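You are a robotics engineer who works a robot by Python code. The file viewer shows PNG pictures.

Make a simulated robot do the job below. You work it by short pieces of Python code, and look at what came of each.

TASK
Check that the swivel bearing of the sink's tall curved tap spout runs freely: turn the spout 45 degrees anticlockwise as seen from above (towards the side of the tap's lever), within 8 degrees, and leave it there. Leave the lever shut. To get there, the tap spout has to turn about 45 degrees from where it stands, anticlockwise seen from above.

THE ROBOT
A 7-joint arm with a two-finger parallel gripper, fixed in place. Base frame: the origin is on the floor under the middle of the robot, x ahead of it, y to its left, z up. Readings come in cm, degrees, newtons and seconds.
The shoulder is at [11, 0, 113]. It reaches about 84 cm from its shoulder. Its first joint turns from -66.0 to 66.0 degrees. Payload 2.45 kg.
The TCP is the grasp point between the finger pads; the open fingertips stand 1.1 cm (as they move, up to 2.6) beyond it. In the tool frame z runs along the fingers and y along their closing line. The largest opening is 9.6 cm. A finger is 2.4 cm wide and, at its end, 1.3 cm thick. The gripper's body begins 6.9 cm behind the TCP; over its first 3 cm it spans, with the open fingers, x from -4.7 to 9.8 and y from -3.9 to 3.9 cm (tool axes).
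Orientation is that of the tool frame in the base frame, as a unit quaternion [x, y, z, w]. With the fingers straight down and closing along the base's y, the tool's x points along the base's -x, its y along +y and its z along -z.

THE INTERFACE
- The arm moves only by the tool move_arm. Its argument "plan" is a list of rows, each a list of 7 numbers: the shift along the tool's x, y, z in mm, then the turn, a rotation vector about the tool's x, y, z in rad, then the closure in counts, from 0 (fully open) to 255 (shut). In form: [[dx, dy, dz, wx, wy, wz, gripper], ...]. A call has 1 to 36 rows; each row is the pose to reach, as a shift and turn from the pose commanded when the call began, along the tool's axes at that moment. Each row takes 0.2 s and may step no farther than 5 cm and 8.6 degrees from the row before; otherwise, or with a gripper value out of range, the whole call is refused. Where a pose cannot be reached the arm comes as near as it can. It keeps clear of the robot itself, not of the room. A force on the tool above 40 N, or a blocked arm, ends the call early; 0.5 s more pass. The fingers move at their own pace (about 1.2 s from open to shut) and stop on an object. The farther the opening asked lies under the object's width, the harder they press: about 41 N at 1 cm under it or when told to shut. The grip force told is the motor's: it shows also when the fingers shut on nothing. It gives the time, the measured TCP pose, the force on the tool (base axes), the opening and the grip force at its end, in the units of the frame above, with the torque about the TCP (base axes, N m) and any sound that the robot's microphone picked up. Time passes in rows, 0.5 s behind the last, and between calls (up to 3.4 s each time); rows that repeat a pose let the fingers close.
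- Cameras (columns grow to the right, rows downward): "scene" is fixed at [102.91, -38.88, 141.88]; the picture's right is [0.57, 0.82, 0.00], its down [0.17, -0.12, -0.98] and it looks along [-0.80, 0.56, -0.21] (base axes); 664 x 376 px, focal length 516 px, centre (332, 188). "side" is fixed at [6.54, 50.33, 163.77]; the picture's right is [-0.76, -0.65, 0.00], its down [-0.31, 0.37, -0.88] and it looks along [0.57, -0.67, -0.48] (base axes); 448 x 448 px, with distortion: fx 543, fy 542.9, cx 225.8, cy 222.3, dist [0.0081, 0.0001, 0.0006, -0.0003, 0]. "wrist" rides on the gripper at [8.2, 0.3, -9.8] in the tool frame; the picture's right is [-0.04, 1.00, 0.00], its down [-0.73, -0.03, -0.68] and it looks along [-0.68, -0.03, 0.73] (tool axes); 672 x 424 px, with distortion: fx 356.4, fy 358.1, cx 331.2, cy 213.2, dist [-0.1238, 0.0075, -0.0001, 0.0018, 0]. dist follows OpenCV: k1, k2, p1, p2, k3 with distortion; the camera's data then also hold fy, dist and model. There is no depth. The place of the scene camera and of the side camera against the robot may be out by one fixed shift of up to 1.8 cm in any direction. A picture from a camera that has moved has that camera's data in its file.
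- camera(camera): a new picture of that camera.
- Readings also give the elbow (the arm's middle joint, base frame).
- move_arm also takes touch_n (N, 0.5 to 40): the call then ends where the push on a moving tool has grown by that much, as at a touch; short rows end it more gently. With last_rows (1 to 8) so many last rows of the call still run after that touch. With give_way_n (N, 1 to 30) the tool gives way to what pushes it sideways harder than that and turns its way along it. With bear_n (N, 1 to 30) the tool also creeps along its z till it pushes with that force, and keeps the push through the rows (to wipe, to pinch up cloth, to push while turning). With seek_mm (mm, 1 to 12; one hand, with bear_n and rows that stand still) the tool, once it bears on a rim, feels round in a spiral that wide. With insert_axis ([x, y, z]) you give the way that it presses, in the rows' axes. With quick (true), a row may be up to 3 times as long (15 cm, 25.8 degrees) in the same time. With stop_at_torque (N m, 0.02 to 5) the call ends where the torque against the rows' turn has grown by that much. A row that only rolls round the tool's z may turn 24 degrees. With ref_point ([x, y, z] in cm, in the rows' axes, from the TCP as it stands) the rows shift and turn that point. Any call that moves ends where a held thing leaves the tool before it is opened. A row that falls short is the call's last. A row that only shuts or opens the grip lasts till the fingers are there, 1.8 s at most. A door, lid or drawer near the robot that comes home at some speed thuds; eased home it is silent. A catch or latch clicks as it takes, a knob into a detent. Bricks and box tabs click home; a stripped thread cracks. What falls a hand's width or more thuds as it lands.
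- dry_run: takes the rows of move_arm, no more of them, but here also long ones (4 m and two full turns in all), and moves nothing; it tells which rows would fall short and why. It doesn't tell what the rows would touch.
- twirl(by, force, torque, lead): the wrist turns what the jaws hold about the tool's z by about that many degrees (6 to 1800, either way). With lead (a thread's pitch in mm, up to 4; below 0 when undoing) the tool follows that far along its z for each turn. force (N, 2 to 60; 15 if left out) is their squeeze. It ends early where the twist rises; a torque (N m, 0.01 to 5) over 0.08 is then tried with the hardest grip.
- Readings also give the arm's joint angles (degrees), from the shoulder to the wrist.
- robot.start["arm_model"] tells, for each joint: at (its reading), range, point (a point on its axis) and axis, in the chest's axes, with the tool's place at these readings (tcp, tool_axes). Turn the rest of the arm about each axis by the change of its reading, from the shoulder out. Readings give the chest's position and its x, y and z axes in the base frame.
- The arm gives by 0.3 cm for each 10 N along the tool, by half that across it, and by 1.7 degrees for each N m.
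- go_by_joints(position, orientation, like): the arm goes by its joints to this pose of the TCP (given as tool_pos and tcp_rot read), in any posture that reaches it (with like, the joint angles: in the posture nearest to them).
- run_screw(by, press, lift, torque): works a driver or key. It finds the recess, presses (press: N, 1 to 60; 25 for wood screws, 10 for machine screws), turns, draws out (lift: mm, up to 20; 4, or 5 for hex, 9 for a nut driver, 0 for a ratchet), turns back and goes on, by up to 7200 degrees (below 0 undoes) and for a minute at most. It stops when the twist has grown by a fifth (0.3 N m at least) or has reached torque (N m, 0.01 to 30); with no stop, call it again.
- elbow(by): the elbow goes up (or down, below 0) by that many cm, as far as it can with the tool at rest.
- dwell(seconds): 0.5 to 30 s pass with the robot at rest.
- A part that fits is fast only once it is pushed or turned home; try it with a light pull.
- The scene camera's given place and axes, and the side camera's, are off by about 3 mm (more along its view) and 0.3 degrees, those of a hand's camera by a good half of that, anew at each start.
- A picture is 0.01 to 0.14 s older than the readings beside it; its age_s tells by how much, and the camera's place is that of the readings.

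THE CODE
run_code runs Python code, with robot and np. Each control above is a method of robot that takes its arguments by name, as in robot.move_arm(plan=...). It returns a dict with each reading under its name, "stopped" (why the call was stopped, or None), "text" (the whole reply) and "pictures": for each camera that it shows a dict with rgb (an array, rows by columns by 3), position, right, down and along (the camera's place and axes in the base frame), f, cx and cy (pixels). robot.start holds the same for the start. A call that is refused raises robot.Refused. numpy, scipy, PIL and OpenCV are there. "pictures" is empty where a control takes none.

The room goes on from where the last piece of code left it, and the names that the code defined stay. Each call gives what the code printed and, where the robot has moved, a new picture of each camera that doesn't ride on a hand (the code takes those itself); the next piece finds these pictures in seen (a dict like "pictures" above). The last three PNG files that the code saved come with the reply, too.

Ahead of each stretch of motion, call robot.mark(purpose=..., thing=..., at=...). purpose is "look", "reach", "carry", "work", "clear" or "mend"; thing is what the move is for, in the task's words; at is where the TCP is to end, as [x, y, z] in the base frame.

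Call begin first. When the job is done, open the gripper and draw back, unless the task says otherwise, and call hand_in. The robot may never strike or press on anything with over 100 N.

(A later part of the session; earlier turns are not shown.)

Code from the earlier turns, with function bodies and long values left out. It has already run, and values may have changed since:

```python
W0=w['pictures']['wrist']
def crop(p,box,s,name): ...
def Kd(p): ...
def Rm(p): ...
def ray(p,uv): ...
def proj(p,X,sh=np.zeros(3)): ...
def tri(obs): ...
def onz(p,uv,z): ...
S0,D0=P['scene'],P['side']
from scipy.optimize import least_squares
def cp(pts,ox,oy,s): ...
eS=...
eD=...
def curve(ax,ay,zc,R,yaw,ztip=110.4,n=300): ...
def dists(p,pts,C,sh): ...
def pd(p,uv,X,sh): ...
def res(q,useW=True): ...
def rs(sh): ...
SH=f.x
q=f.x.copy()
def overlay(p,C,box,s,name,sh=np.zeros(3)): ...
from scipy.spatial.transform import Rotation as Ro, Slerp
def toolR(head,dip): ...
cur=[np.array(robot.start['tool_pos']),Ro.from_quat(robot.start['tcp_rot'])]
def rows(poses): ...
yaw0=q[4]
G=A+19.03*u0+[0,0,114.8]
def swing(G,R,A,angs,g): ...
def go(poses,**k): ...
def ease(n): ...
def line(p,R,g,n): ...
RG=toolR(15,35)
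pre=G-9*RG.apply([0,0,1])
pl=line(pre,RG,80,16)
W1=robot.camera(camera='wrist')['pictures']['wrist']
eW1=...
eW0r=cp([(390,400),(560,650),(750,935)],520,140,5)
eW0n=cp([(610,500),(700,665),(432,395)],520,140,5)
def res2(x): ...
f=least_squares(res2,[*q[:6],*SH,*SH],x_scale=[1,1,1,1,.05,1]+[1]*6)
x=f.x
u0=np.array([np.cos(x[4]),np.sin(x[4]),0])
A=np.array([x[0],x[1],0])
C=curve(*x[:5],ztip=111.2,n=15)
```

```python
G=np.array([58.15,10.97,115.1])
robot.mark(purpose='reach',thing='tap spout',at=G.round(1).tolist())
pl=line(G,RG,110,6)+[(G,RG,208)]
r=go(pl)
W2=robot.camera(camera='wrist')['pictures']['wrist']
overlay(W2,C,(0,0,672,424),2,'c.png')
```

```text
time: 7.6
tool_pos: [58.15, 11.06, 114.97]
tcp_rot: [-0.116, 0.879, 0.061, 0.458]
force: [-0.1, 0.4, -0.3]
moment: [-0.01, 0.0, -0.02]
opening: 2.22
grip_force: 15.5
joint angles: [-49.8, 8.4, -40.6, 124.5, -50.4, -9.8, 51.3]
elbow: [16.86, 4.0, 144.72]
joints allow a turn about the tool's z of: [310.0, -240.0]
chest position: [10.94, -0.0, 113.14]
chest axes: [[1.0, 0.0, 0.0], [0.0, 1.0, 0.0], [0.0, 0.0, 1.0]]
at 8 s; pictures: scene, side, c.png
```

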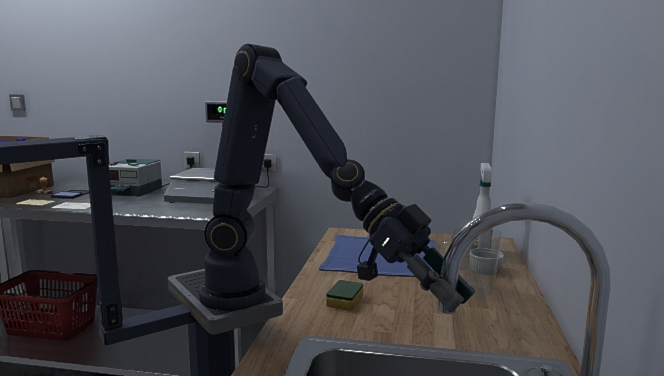

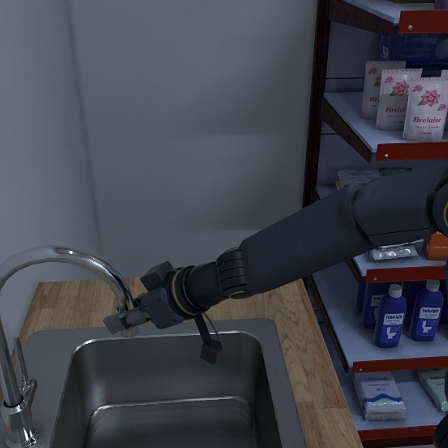

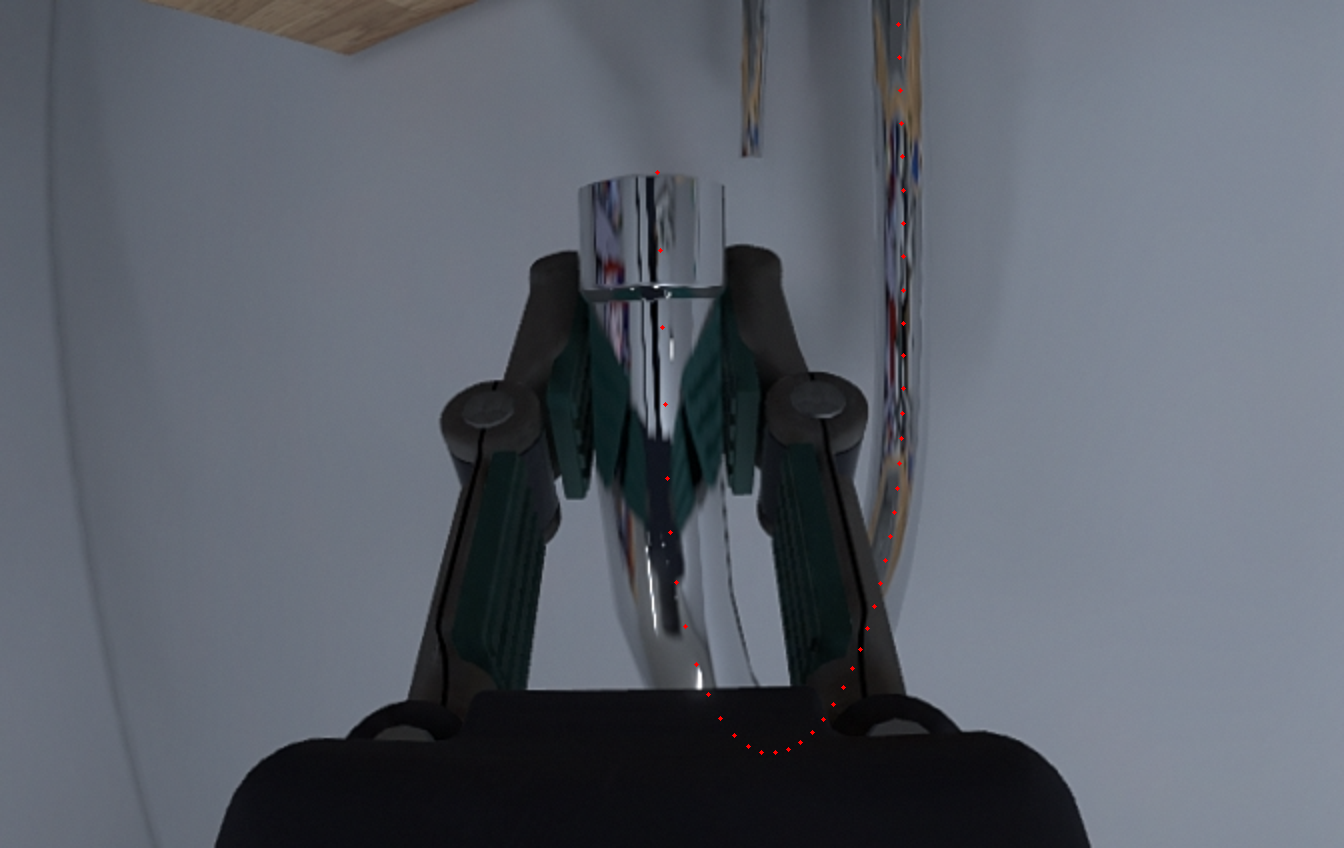

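```python
A=np.array([71.65,24.25,0])
t=np.arange(1,25)/24; v=np.minimum(1,np.minimum(np.arange(1,25),np.arange(24,0,-1))/4); angs=45*np.cumsum(v)/v.sum()
pl=swing(G,RG,A,angs,208)
d=robot.dry_run(plan=rows(pl))['text'];print(d,pl[-1][0])
if 'every row is in reach' in d:
    robot.mark(purpose='work',thing='tap spout',at=pl[-1][0].round(1).tolist())
    r=go(pl,touch_n=18)
    W3=robot.camera(camera='wrist')['pictures']['wrist']
    C45=curve(*x[:4],x[4]+np.pi/4,ztip=111.2,n=15)
    overlay(W3,C45,(0,0,672,424),2,'c.png')
```

```text
every row is in reach [ 71.49443651   5.3136804  115.1       ]
time: 14.4
tool_pos: [71.51, 5.61, 114.95]
tcp_rot: [-0.444, 0.767, 0.232, 0.4]
force: [-0.9, 2.6, 1.0]
moment: [-0.01, -0.01, -0.01]
opening: 2.22
grip_force: 15.8
joint angles: [-5.8, 45.4, -30.8, 67.9, -100.1, -75.4, 78.5]
elbow: [35.46, 1.07, 133.84]
joints allow a turn about the tool's z of: [90.0, -250.0]
chest position: [10.94, 0.01, 113.14]
chest axes: [[1.0, 0.0, 0.0], [0.0, 1.0, -0.0001], [0.0, 0.0001, 1.0]]
at 14 s; pictures: scene, side, c.png
```

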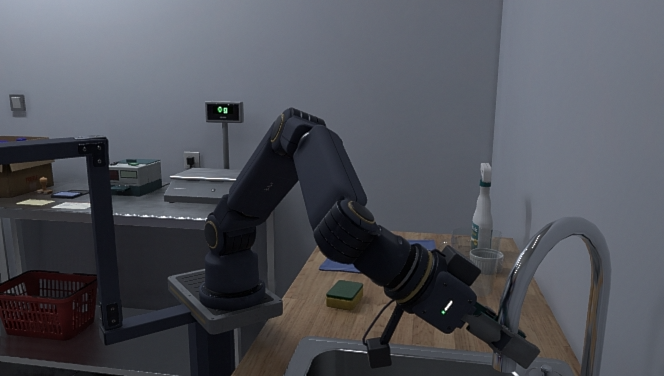

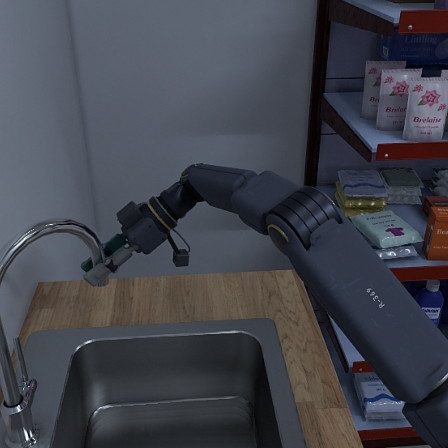

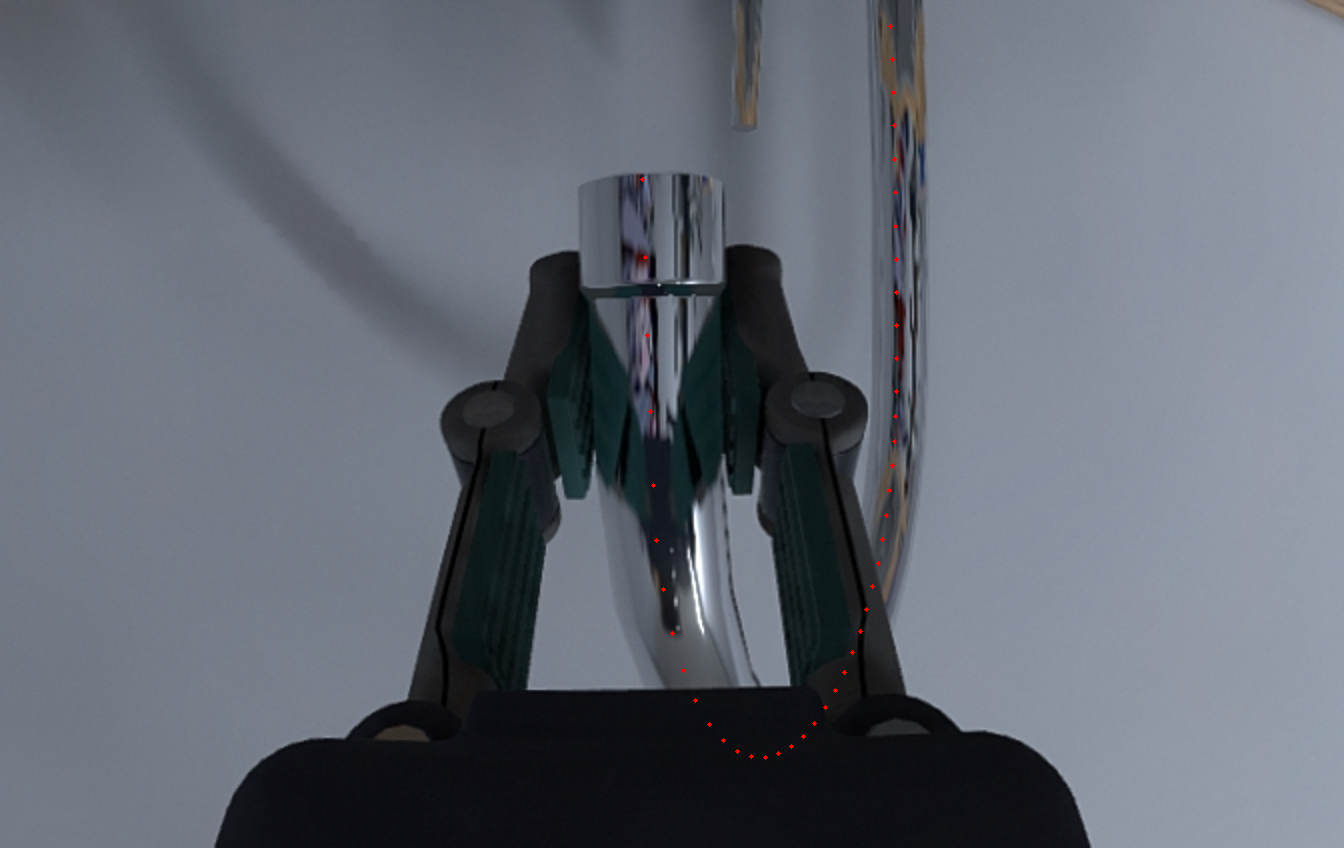

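```python
p1,R1=cur[0].copy(),cur[1]
back=p1-12*R1.apply([0,0,1])
pl=[(p1,R1,120)]+line(back,R1,0,7)
d=robot.dry_run(plan=rows(pl))['text'];print(d,back)
if 'every row is in reach' in d:
    robot.mark(purpose='clear',thing='tap spout',at=back.round(1).tolist())
    r=go(pl)
    W4=robot.camera(camera='wrist')['pictures']['wrist'];S4=robot.camera(camera='scene')['pictures']['scene'];D4=robot.camera(camera='side')['pictures']['side']
    overlay(W4,C45,(0,0,672,424),2,'c.png')
    overlay(S4,C45,(420,180,664,376),5,'a.png',x[6:9])
    overlay(D4,C45,(0,200,200,448),5,'b.png',x[9:12])
```

```text
every row is in reach [ 66.57952424  -3.19919736 121.98291724]
time: 17.3
tool_pos: [66.45, -3.2, 121.82]
tcp_rot: [-0.444, 0.767, 0.232, 0.4]
force: [-0.1, 0.6, -0.8]
moment: [0.01, 0.01, 0.03]
opening: 9.63
grip_force: 0.1
joint angles: [2.7, 38.2, -33.9, 67.7, -104.6, -87.9, 79.2]
elbow: [32.62, -2.51, 137.19]
joints allow a turn about the tool's z of: [90.0, -250.0]
chest position: [10.94, -0.0, 113.14]
chest axes: [[1.0, 0.0, 0.0], [0.0, 1.0, 0.0], [0.0, 0.0, 1.0]]
at 17 s; pictures: scene, side, c.png, a.png, b.png
```

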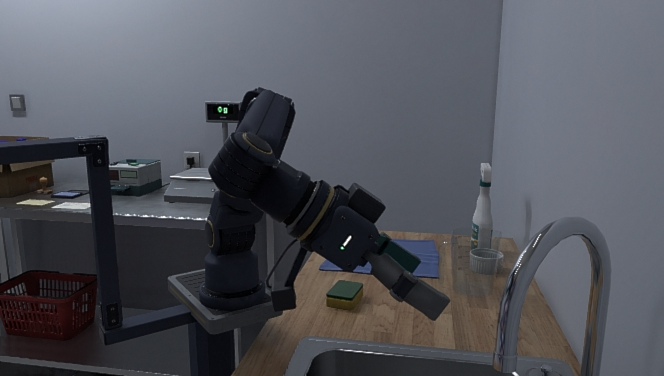

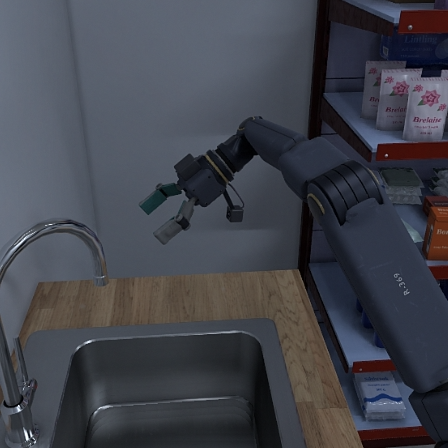

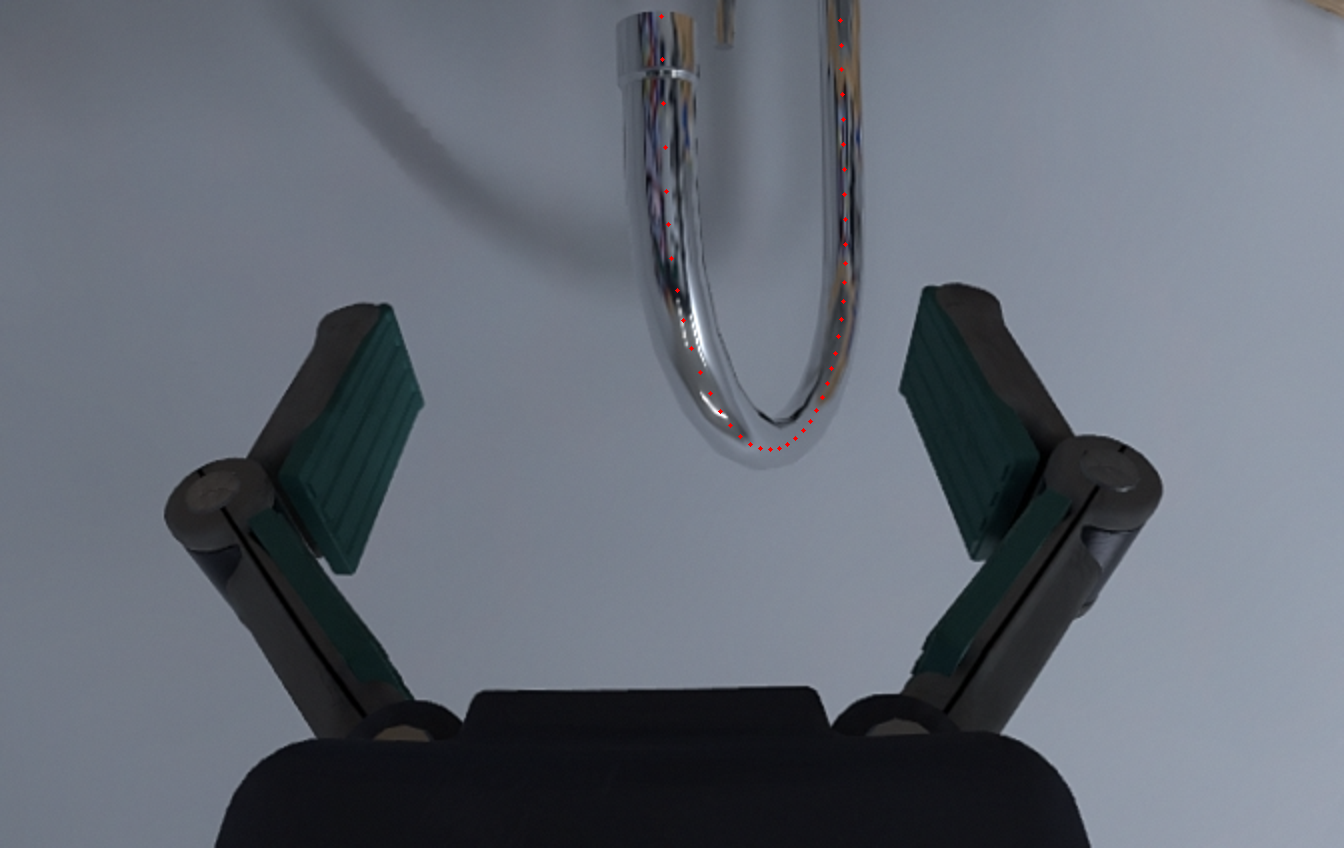

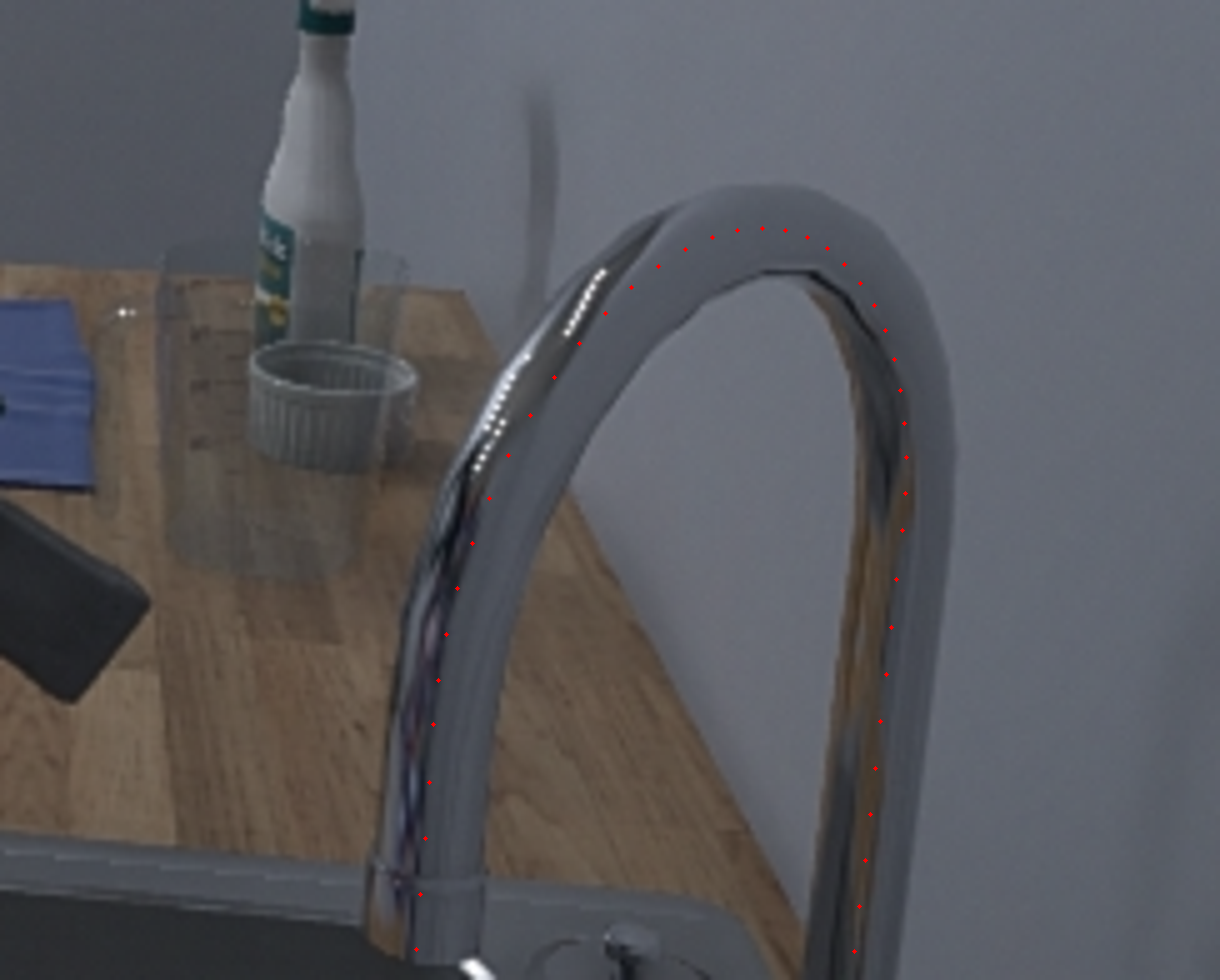

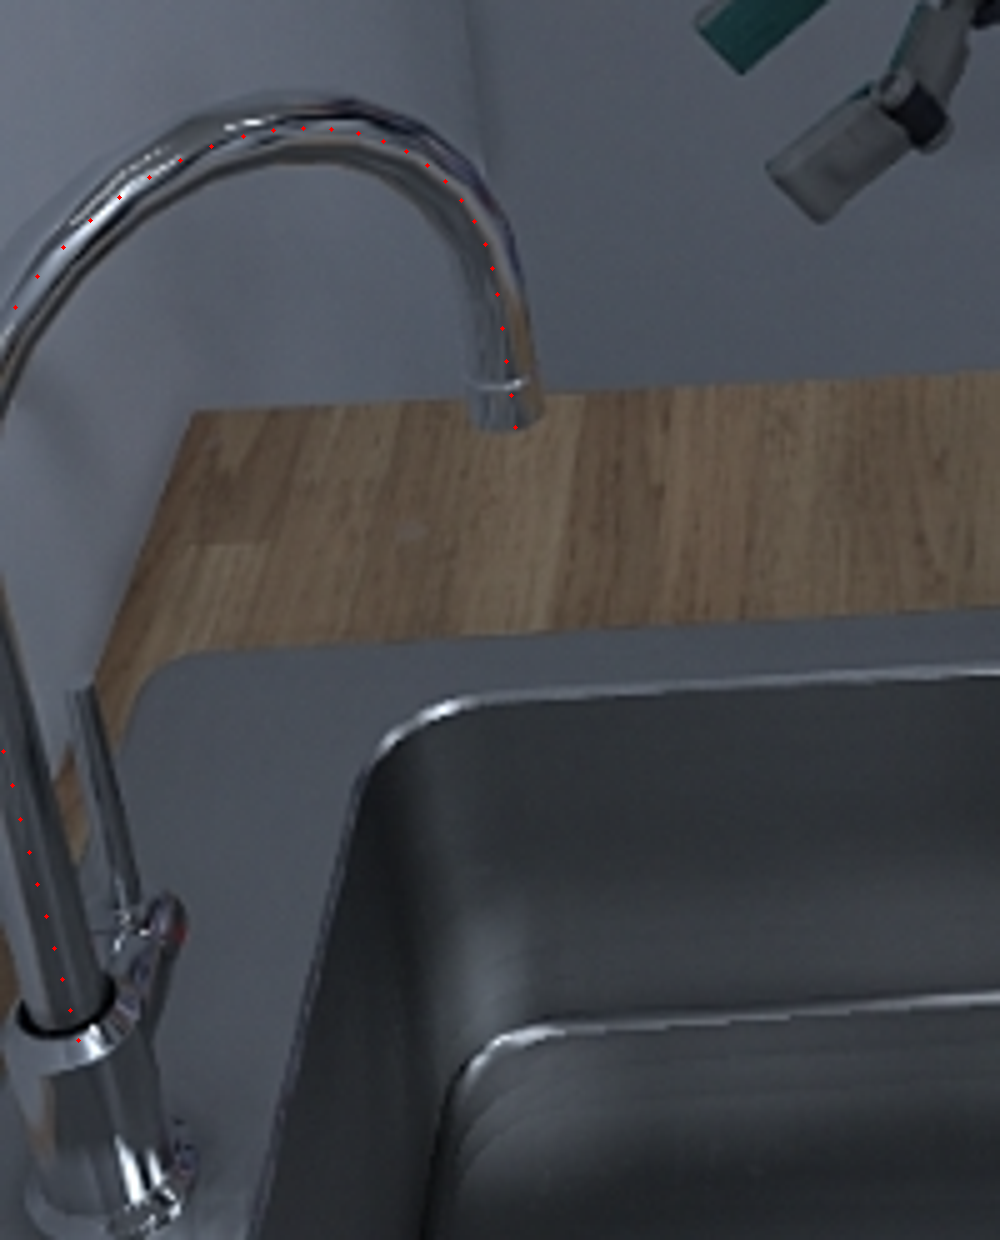

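Request:
hand_in()

```text
Handed in.
```

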